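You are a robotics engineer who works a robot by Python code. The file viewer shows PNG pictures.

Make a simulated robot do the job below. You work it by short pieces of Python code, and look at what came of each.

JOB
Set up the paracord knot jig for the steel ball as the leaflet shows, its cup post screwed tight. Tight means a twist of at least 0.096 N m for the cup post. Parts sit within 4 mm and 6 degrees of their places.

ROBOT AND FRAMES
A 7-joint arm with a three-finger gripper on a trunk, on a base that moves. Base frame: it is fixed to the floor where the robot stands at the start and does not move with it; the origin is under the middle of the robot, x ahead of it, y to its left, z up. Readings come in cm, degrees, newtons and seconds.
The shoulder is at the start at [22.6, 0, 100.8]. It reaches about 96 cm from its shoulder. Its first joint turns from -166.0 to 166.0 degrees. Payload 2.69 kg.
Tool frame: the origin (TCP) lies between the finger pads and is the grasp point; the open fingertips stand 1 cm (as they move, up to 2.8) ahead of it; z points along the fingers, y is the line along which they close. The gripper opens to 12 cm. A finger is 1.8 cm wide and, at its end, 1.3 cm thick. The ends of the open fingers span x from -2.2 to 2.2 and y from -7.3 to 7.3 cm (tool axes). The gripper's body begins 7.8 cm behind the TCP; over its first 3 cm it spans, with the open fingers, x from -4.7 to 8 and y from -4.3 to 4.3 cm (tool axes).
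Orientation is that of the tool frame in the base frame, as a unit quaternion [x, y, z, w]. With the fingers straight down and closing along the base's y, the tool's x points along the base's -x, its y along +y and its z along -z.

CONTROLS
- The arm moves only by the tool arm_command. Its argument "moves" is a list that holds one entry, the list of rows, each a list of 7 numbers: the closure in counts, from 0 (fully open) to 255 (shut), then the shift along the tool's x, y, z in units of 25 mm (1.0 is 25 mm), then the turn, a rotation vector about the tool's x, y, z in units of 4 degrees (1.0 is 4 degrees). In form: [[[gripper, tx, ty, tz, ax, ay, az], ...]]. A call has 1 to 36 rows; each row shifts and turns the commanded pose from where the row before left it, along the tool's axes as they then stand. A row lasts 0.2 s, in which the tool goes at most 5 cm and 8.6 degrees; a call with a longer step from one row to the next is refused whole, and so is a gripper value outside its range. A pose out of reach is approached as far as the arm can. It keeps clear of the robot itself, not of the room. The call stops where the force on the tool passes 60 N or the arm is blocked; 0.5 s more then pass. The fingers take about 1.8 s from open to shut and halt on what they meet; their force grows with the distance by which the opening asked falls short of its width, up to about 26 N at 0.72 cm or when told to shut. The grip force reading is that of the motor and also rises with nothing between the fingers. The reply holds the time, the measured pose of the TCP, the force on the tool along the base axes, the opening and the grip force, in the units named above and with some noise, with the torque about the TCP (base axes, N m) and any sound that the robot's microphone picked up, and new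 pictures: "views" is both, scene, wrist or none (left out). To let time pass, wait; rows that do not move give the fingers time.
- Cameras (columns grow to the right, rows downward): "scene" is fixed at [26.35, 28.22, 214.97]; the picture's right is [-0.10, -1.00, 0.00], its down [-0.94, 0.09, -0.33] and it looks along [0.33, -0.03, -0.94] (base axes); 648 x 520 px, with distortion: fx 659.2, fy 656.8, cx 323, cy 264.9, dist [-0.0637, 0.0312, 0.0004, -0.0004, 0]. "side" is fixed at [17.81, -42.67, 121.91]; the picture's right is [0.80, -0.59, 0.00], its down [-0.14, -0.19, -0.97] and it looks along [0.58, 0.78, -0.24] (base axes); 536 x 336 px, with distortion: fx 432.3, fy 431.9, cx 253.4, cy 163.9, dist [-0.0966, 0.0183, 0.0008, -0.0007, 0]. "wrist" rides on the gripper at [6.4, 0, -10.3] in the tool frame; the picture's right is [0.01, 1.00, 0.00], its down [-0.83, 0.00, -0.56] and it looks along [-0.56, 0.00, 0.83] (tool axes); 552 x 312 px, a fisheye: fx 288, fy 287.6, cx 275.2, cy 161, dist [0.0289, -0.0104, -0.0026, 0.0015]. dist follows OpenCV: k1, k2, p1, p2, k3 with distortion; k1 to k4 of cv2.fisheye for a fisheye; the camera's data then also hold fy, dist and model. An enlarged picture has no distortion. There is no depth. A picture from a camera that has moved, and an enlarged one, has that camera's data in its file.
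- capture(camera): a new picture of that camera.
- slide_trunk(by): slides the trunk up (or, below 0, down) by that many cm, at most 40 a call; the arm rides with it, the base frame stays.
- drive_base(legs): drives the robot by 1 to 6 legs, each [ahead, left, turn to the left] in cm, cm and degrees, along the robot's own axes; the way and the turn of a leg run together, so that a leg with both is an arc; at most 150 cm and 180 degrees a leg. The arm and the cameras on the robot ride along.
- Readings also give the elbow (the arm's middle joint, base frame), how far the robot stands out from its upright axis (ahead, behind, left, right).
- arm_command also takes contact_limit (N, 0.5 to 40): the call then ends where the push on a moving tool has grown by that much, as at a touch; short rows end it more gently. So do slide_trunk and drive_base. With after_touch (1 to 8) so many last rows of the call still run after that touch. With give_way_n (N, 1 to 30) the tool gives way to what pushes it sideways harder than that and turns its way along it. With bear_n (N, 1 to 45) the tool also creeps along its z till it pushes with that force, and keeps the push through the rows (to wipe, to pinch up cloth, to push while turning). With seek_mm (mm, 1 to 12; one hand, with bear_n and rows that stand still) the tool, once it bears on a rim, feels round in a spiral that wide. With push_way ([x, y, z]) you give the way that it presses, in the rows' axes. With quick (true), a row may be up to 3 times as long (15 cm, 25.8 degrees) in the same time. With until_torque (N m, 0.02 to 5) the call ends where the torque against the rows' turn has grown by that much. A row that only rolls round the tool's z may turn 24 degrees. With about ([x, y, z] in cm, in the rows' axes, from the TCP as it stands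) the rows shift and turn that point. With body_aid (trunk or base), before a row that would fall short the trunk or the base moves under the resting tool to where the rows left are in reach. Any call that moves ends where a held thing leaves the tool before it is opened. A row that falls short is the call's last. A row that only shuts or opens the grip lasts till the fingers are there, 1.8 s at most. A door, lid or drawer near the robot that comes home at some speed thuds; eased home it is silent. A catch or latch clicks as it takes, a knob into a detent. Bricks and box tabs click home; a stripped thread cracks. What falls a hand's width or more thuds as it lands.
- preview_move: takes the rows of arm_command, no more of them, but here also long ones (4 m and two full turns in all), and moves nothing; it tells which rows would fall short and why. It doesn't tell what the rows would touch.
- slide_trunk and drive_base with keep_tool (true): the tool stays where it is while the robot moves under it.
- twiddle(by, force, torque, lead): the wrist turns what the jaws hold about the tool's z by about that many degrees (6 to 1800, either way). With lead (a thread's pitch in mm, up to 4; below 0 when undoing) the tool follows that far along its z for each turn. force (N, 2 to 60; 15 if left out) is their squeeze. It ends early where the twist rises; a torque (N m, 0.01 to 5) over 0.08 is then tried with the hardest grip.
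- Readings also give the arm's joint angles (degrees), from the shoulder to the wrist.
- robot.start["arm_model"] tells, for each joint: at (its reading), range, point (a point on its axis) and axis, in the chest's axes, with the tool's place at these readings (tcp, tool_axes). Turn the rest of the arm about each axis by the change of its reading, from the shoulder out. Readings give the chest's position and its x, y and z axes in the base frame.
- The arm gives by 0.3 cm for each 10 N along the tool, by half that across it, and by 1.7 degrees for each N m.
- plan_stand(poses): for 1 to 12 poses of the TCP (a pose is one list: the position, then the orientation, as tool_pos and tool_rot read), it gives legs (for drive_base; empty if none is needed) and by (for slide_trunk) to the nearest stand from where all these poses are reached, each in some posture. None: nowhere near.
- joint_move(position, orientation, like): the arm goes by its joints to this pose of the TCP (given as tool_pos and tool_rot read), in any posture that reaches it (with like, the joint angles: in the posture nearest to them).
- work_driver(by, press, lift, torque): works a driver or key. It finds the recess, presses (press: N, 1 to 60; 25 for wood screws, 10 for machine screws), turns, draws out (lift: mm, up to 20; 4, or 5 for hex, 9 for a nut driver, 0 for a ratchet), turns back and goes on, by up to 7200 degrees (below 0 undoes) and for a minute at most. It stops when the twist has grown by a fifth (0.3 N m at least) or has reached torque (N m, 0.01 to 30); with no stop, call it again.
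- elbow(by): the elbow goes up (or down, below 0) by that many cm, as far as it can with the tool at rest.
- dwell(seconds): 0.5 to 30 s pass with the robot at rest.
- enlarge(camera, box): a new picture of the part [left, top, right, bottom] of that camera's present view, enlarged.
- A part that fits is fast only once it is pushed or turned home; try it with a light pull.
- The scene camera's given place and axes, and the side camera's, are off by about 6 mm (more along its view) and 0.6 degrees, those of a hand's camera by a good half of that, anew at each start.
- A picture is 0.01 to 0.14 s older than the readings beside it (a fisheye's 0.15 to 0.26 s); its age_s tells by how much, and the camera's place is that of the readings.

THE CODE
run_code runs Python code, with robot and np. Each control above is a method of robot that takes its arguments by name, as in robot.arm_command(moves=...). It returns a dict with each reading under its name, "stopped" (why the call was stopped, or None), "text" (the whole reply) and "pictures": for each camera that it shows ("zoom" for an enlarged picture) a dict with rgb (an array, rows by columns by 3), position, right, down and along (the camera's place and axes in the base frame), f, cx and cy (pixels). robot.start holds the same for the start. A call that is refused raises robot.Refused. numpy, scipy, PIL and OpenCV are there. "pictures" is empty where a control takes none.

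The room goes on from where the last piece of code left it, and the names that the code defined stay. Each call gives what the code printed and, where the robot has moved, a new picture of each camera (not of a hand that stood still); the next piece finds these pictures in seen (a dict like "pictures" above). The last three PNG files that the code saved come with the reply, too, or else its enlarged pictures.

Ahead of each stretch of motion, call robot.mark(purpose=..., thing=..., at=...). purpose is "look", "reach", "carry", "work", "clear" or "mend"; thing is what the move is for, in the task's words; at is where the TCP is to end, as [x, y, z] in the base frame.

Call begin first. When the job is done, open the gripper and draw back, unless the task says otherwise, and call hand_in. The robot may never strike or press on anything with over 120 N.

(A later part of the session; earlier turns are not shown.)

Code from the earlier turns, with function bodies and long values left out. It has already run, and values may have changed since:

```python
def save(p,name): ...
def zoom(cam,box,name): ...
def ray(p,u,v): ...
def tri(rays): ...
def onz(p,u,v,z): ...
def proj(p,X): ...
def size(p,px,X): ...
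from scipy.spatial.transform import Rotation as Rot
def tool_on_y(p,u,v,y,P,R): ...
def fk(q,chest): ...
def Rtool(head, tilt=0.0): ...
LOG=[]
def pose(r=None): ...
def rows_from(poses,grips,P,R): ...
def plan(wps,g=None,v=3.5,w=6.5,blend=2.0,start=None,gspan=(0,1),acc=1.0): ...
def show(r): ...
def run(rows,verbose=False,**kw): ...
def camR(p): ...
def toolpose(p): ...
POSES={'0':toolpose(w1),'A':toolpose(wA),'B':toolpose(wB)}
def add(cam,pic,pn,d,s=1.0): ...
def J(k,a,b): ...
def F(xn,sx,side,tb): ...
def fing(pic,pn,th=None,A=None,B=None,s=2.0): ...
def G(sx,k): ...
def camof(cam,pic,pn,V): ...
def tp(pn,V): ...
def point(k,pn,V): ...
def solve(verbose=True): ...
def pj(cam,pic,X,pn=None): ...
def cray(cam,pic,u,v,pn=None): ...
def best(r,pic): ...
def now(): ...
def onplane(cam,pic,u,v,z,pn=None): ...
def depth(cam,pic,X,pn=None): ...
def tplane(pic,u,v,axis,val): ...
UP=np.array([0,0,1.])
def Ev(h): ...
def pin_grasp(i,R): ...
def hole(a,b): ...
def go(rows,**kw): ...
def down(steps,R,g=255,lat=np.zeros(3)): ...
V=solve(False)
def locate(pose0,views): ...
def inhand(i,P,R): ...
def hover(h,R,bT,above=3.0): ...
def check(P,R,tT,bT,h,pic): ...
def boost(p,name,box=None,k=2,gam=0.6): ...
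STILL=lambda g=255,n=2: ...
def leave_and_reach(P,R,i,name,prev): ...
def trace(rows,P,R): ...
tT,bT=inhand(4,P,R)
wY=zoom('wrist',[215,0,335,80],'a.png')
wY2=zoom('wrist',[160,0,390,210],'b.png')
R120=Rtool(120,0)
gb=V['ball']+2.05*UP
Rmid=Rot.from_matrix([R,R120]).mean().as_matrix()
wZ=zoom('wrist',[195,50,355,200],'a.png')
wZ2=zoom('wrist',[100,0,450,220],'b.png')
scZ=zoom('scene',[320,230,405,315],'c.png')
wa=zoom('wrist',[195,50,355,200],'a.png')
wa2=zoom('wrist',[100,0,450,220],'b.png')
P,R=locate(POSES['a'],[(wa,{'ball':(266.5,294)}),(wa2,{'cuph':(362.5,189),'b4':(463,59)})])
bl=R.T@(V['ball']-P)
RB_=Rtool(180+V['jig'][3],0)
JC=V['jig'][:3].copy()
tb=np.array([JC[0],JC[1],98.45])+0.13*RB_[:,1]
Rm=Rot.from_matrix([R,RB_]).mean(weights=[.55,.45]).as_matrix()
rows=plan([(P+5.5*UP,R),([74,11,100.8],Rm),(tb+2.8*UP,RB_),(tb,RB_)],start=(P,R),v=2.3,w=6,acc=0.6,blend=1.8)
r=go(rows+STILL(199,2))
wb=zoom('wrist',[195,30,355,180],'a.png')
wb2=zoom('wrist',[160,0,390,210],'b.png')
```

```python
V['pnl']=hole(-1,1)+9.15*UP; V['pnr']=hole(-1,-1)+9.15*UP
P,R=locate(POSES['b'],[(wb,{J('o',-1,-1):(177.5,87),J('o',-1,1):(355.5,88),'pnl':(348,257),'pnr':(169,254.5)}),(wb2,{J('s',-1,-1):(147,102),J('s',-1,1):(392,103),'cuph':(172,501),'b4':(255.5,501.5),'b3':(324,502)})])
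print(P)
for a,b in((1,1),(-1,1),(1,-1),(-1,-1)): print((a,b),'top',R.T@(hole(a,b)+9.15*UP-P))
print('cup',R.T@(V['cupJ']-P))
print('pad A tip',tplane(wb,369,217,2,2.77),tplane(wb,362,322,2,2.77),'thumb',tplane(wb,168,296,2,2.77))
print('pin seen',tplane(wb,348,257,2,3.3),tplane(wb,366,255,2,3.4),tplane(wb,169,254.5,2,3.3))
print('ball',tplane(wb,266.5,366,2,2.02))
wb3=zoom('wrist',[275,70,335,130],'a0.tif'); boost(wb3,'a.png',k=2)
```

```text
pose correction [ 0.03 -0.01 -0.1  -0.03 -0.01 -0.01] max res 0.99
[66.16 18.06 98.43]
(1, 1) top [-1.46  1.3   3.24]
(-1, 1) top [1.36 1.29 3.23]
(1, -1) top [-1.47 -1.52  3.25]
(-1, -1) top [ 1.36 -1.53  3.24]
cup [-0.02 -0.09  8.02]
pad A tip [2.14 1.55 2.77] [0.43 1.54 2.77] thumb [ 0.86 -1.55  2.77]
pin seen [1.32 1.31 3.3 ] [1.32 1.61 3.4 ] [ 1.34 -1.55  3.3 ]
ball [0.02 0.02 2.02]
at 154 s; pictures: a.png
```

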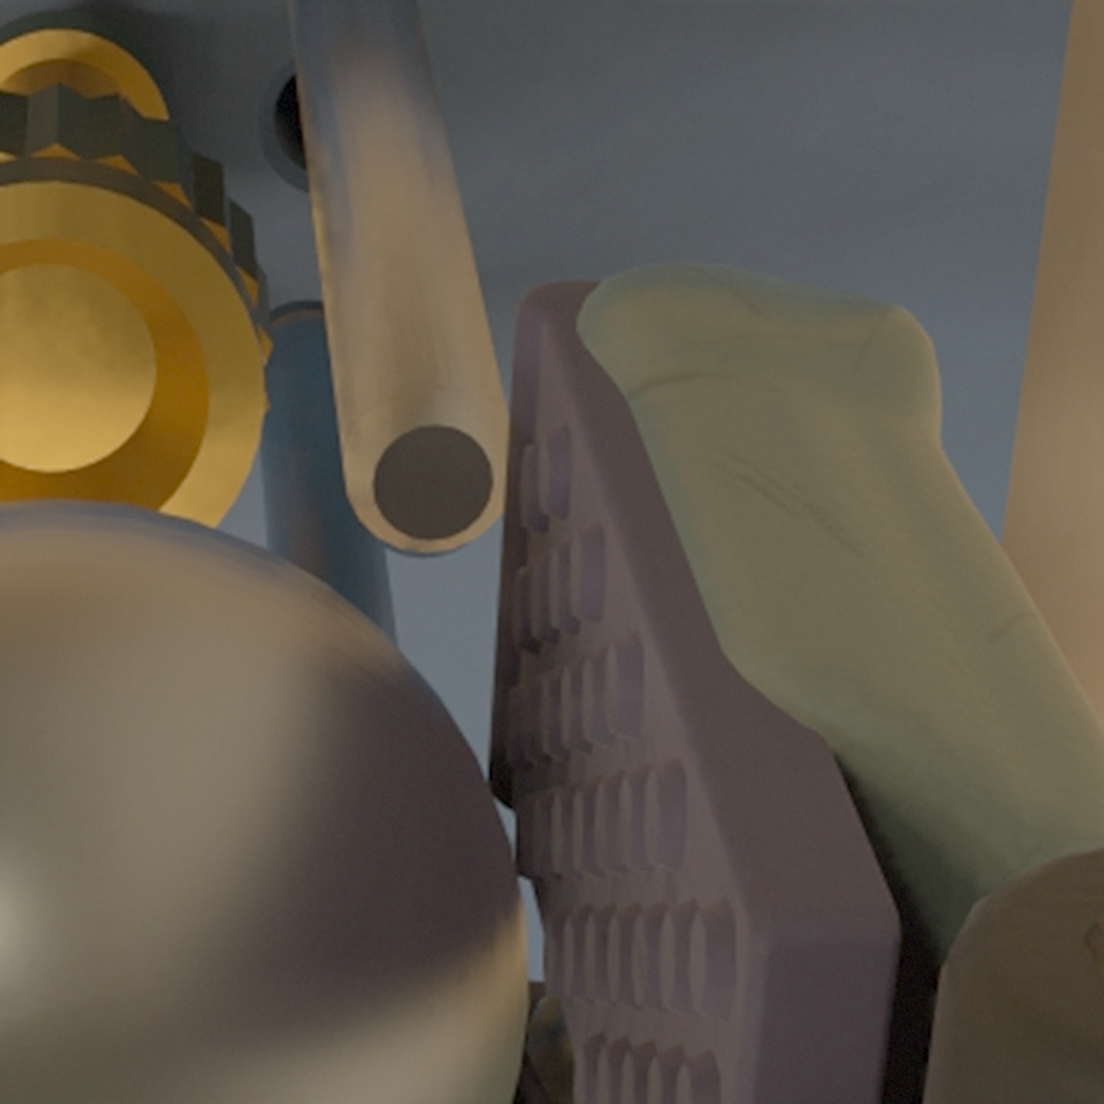

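```python
lat=R@np.array([-0.06,0.065,0]); lat[2]=0
r=go(down([.08,.1,.12,.12,.12,.12,.15,.15,.15,.15]+[.2]*18,R,g=199,lat=lat),contact_limit=4,verbose=True)
wc=zoom('wrist',[195,60,355,210],'a.png')
wc2=zoom('wrist',[160,0,390,210],'b.png')
scc=zoom('scene',[320,230,405,315],'c.png')
POSES['c']=best(r,wc); print(POSES['c'][0],POSES['c'][0]-POSES['b'][0])
```

```text
t: 160.1
tool_pos: [66.22, 18.15, 93.97]
tool_rot: [0.049, 0.999, -0.002, 0.002]
wrist_force: [0.8, 0.2, 0.8]
moment: [0.01, 0.0, -0.01]
finger_gap: 3.12
grip_force: 11.7
joint angles: [31.6, 105.3, -77.2, 103.6, -72.2, 98.5, -99.3]
elbow: [53.89, -14.9, 111.34]
joints allow a turn about the tool's z of: [280.0, -70.0]
trunk travel left (down, up): [-58.6, 2.7]
robot x, y, heading: [0.08, -0.07, -0.0]
stands out: [71.1, 30.6, 30.6, 30.6]
chest position: [12.64, 0.06, 100.92]
chest axes: [[1.0, 0.0, 0.0], [0.0, 1.0, 0.0], [0.0, 0.0, 1.0]]
stopped in row 28: the force on the tool changed by as much as was asked; the commanded pose now lies on the row's line, as far along as the tool got
[66.22 18.12 93.98] [ 0.09  0.06 -4.55]
at 160 s; pictures: scene, wrist, side, a.png, b.png, c.png
```

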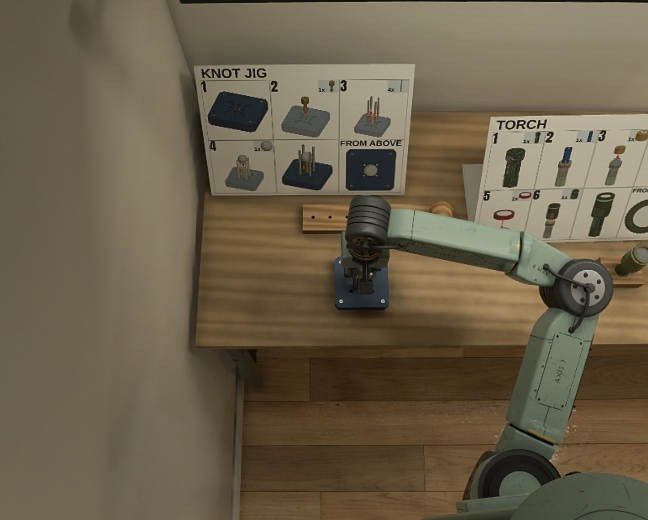

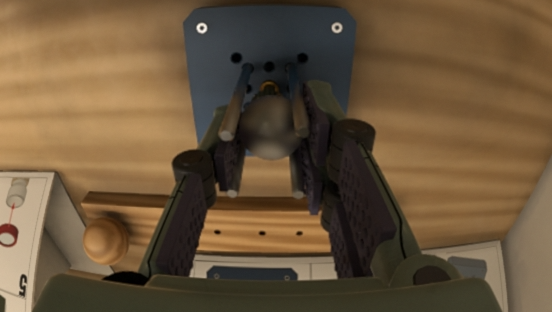

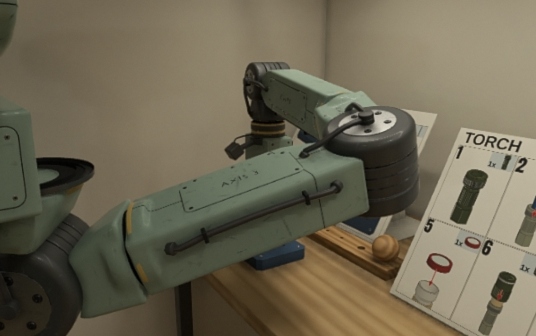

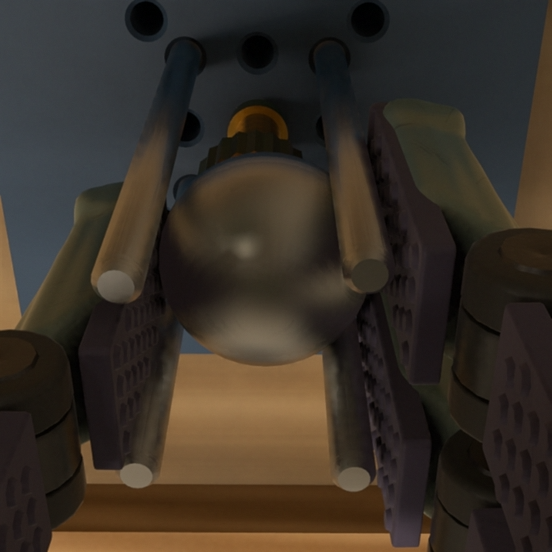

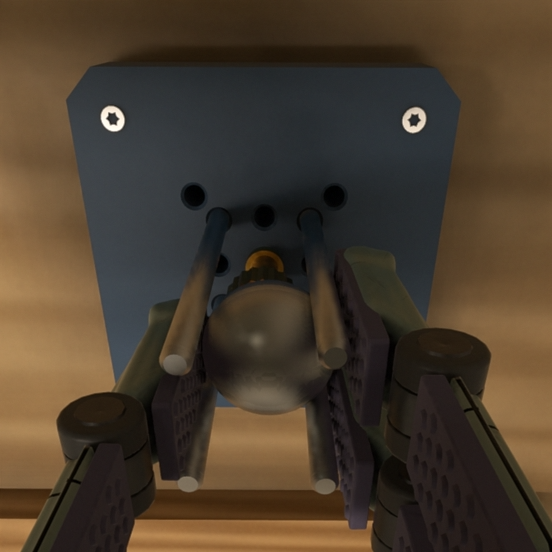

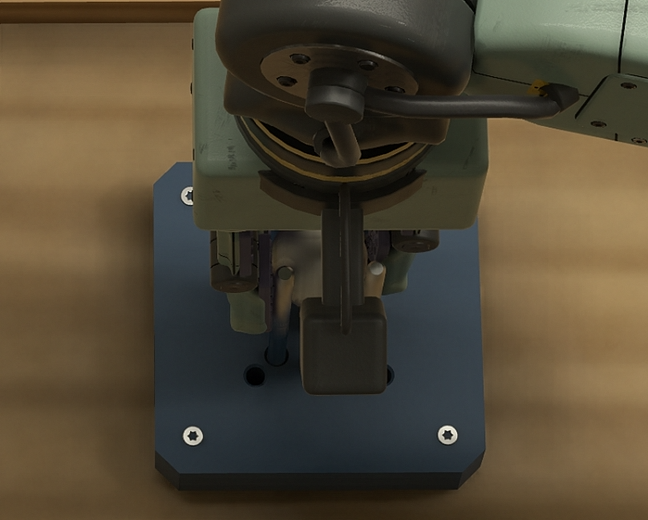

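```python
P,R=POSES['c']
robot.mark(purpose='clear',thing='steel ball',at=[62.0,7.0,103.0])
r=run([[150,0,0,0,0,0,0]]); assert r['finger_gap']>4.5
rows=plan([(P+8.0*UP,R),([62,7,103],R)],start=(P,R),g=0,gspan=(0.2,1.0),v=2.3,acc=0.6,blend=1.8)+STILL(0,2)
r=go(rows)
scd=zoom('scene',[320,230,405,315],'a.png')
wd=zoom('wrist',[300,20,480,180],'b.png')
sdd=zoom('side',[225,180,315,275],'c.png')
for a,b in((1,1),(1,-1),(-1,1),(-1,-1)): print(pj('scene',scd,hole(a,b)+9.15*UP),pj('wrist',wd,hole(a,b)+9.15*UP))
bc=V['cupJ']+1.41*UP; print(bc,pj('scene',scd,bc),pj('wrist',wd,bc))
```

```text
{'t': 160.8, 'stopped': None, 'tool_pos': [66.21, 18.16, 93.97], 'tool_rot': [0.049, 0.999, -0.002, 0.002], 'wrist_force': [-0.3, 0.4, 0.6], 'moment': [-0.02, -0.02, 0.0], 'finger_gap': 4.92, 'grip_force': 0.0, 'joint angles': [31.6, 105.3, -77.2, 103.6, -72.2, 98.5, -99.3], 'elbow': [53.89, -14.9, 111.34], 'chest position': [12.64, 0.06, 100.92]}
{'t': 163.9, 'stopped': None, 'tool_pos': [62.03, 7.05, 102.99], 'tool_rot': [0.049, 0.999, 0.002, 0.002], 'wrist_force': [0.0, -0.9, 0.4], 'moment': [-0.01, -0.01, 0.02], 'finger_gap': 12.01, 'grip_force': 0.0, 'joint angles': [49.8, 109.3, -63.2, 109.4, -61.8, 106.7, -105.9], 'elbow': [46.52, -23.55, 114.56], 'chest position': [12.62, -0.05, 100.91]}
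[284.59 183.47] [319.81 430.72]
[373.66 183.05] [235.15 430.52]
[286.17 267.83] [349.89 352.47]
[375.9  267.42] [258.57 352.19]
[66.2  17.93 91.83] [325.09 259.79] [249.13 348.94]
at 164 s; pictures: scene, wrist, side, a.png, b.png, c.png
```

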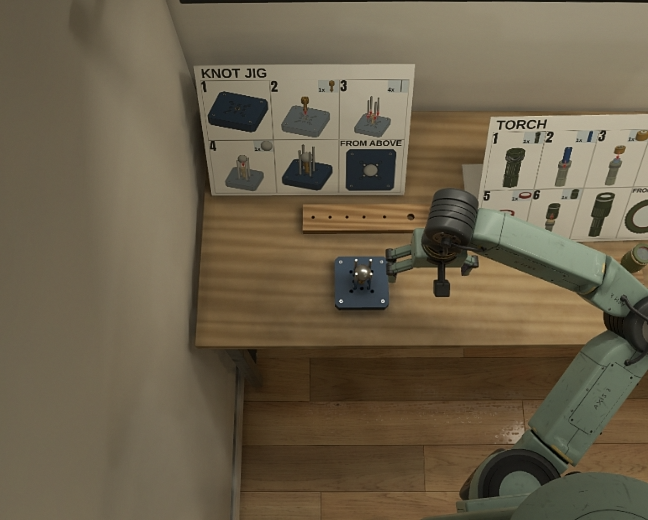

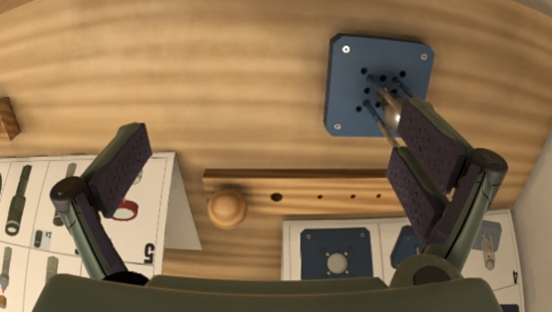

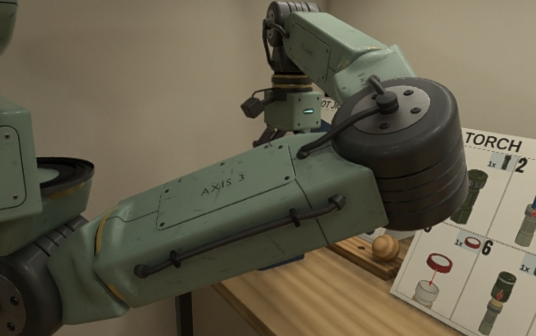

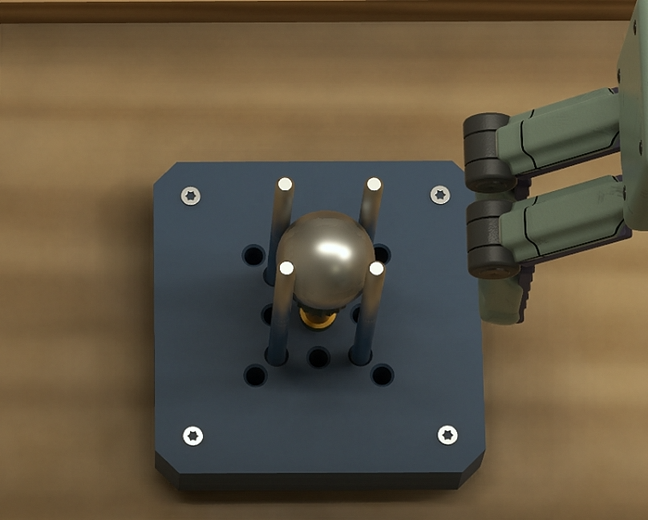

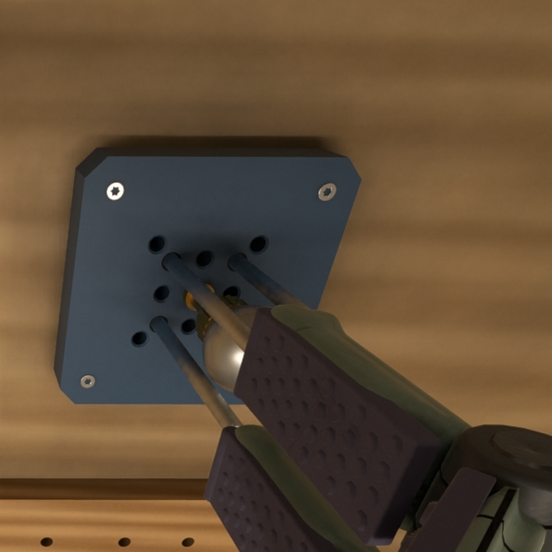

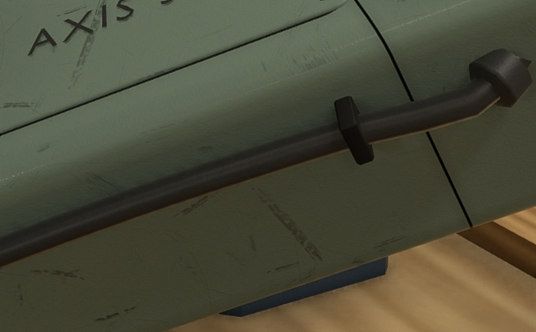

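```python
import re
keys=set()
for r_ in LOG:
    for l in r_['text'].splitlines(): keys.add(l.split(':')[0])
print(keys)
we=zoom('wrist',[170,140,330,260],'a.png'); print(pj('wrist',we,V['wood']))
```

```text
{'stands out', 'out of reach, approached as far as the arm can', 'grip_force', 'stopped in row 16', 'moment', 'mean force', 'elbow', 'stopped', 'tool_rot', 'tool_pos', 'finger_gap', 'chest axes', 'fingers rolled', 'stopped in row 12', 'wrist_force', 'stopped in row 28', 'trunk travel left (down, up)', 'robot x, y, heading', "joints allow a turn about the tool's z of", 't', 'joint angles', 'stopped in row 15', 'strokes', 'stopped in row 7', 'chest position'}
[210.51 295.98]
at 164 s; pictures: a.png
```

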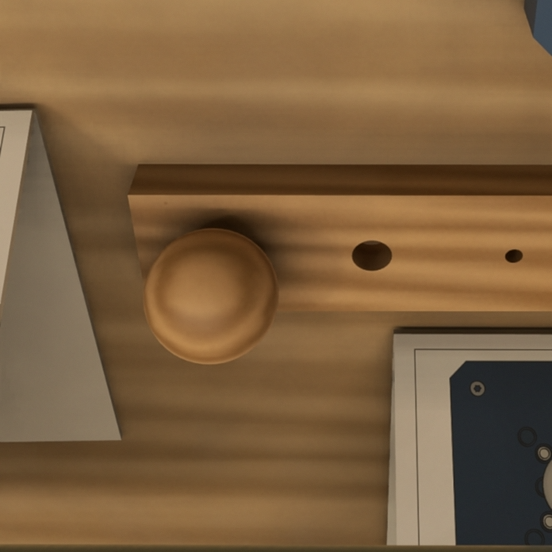

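Request:
hand_in()

```text
Handed in.
```

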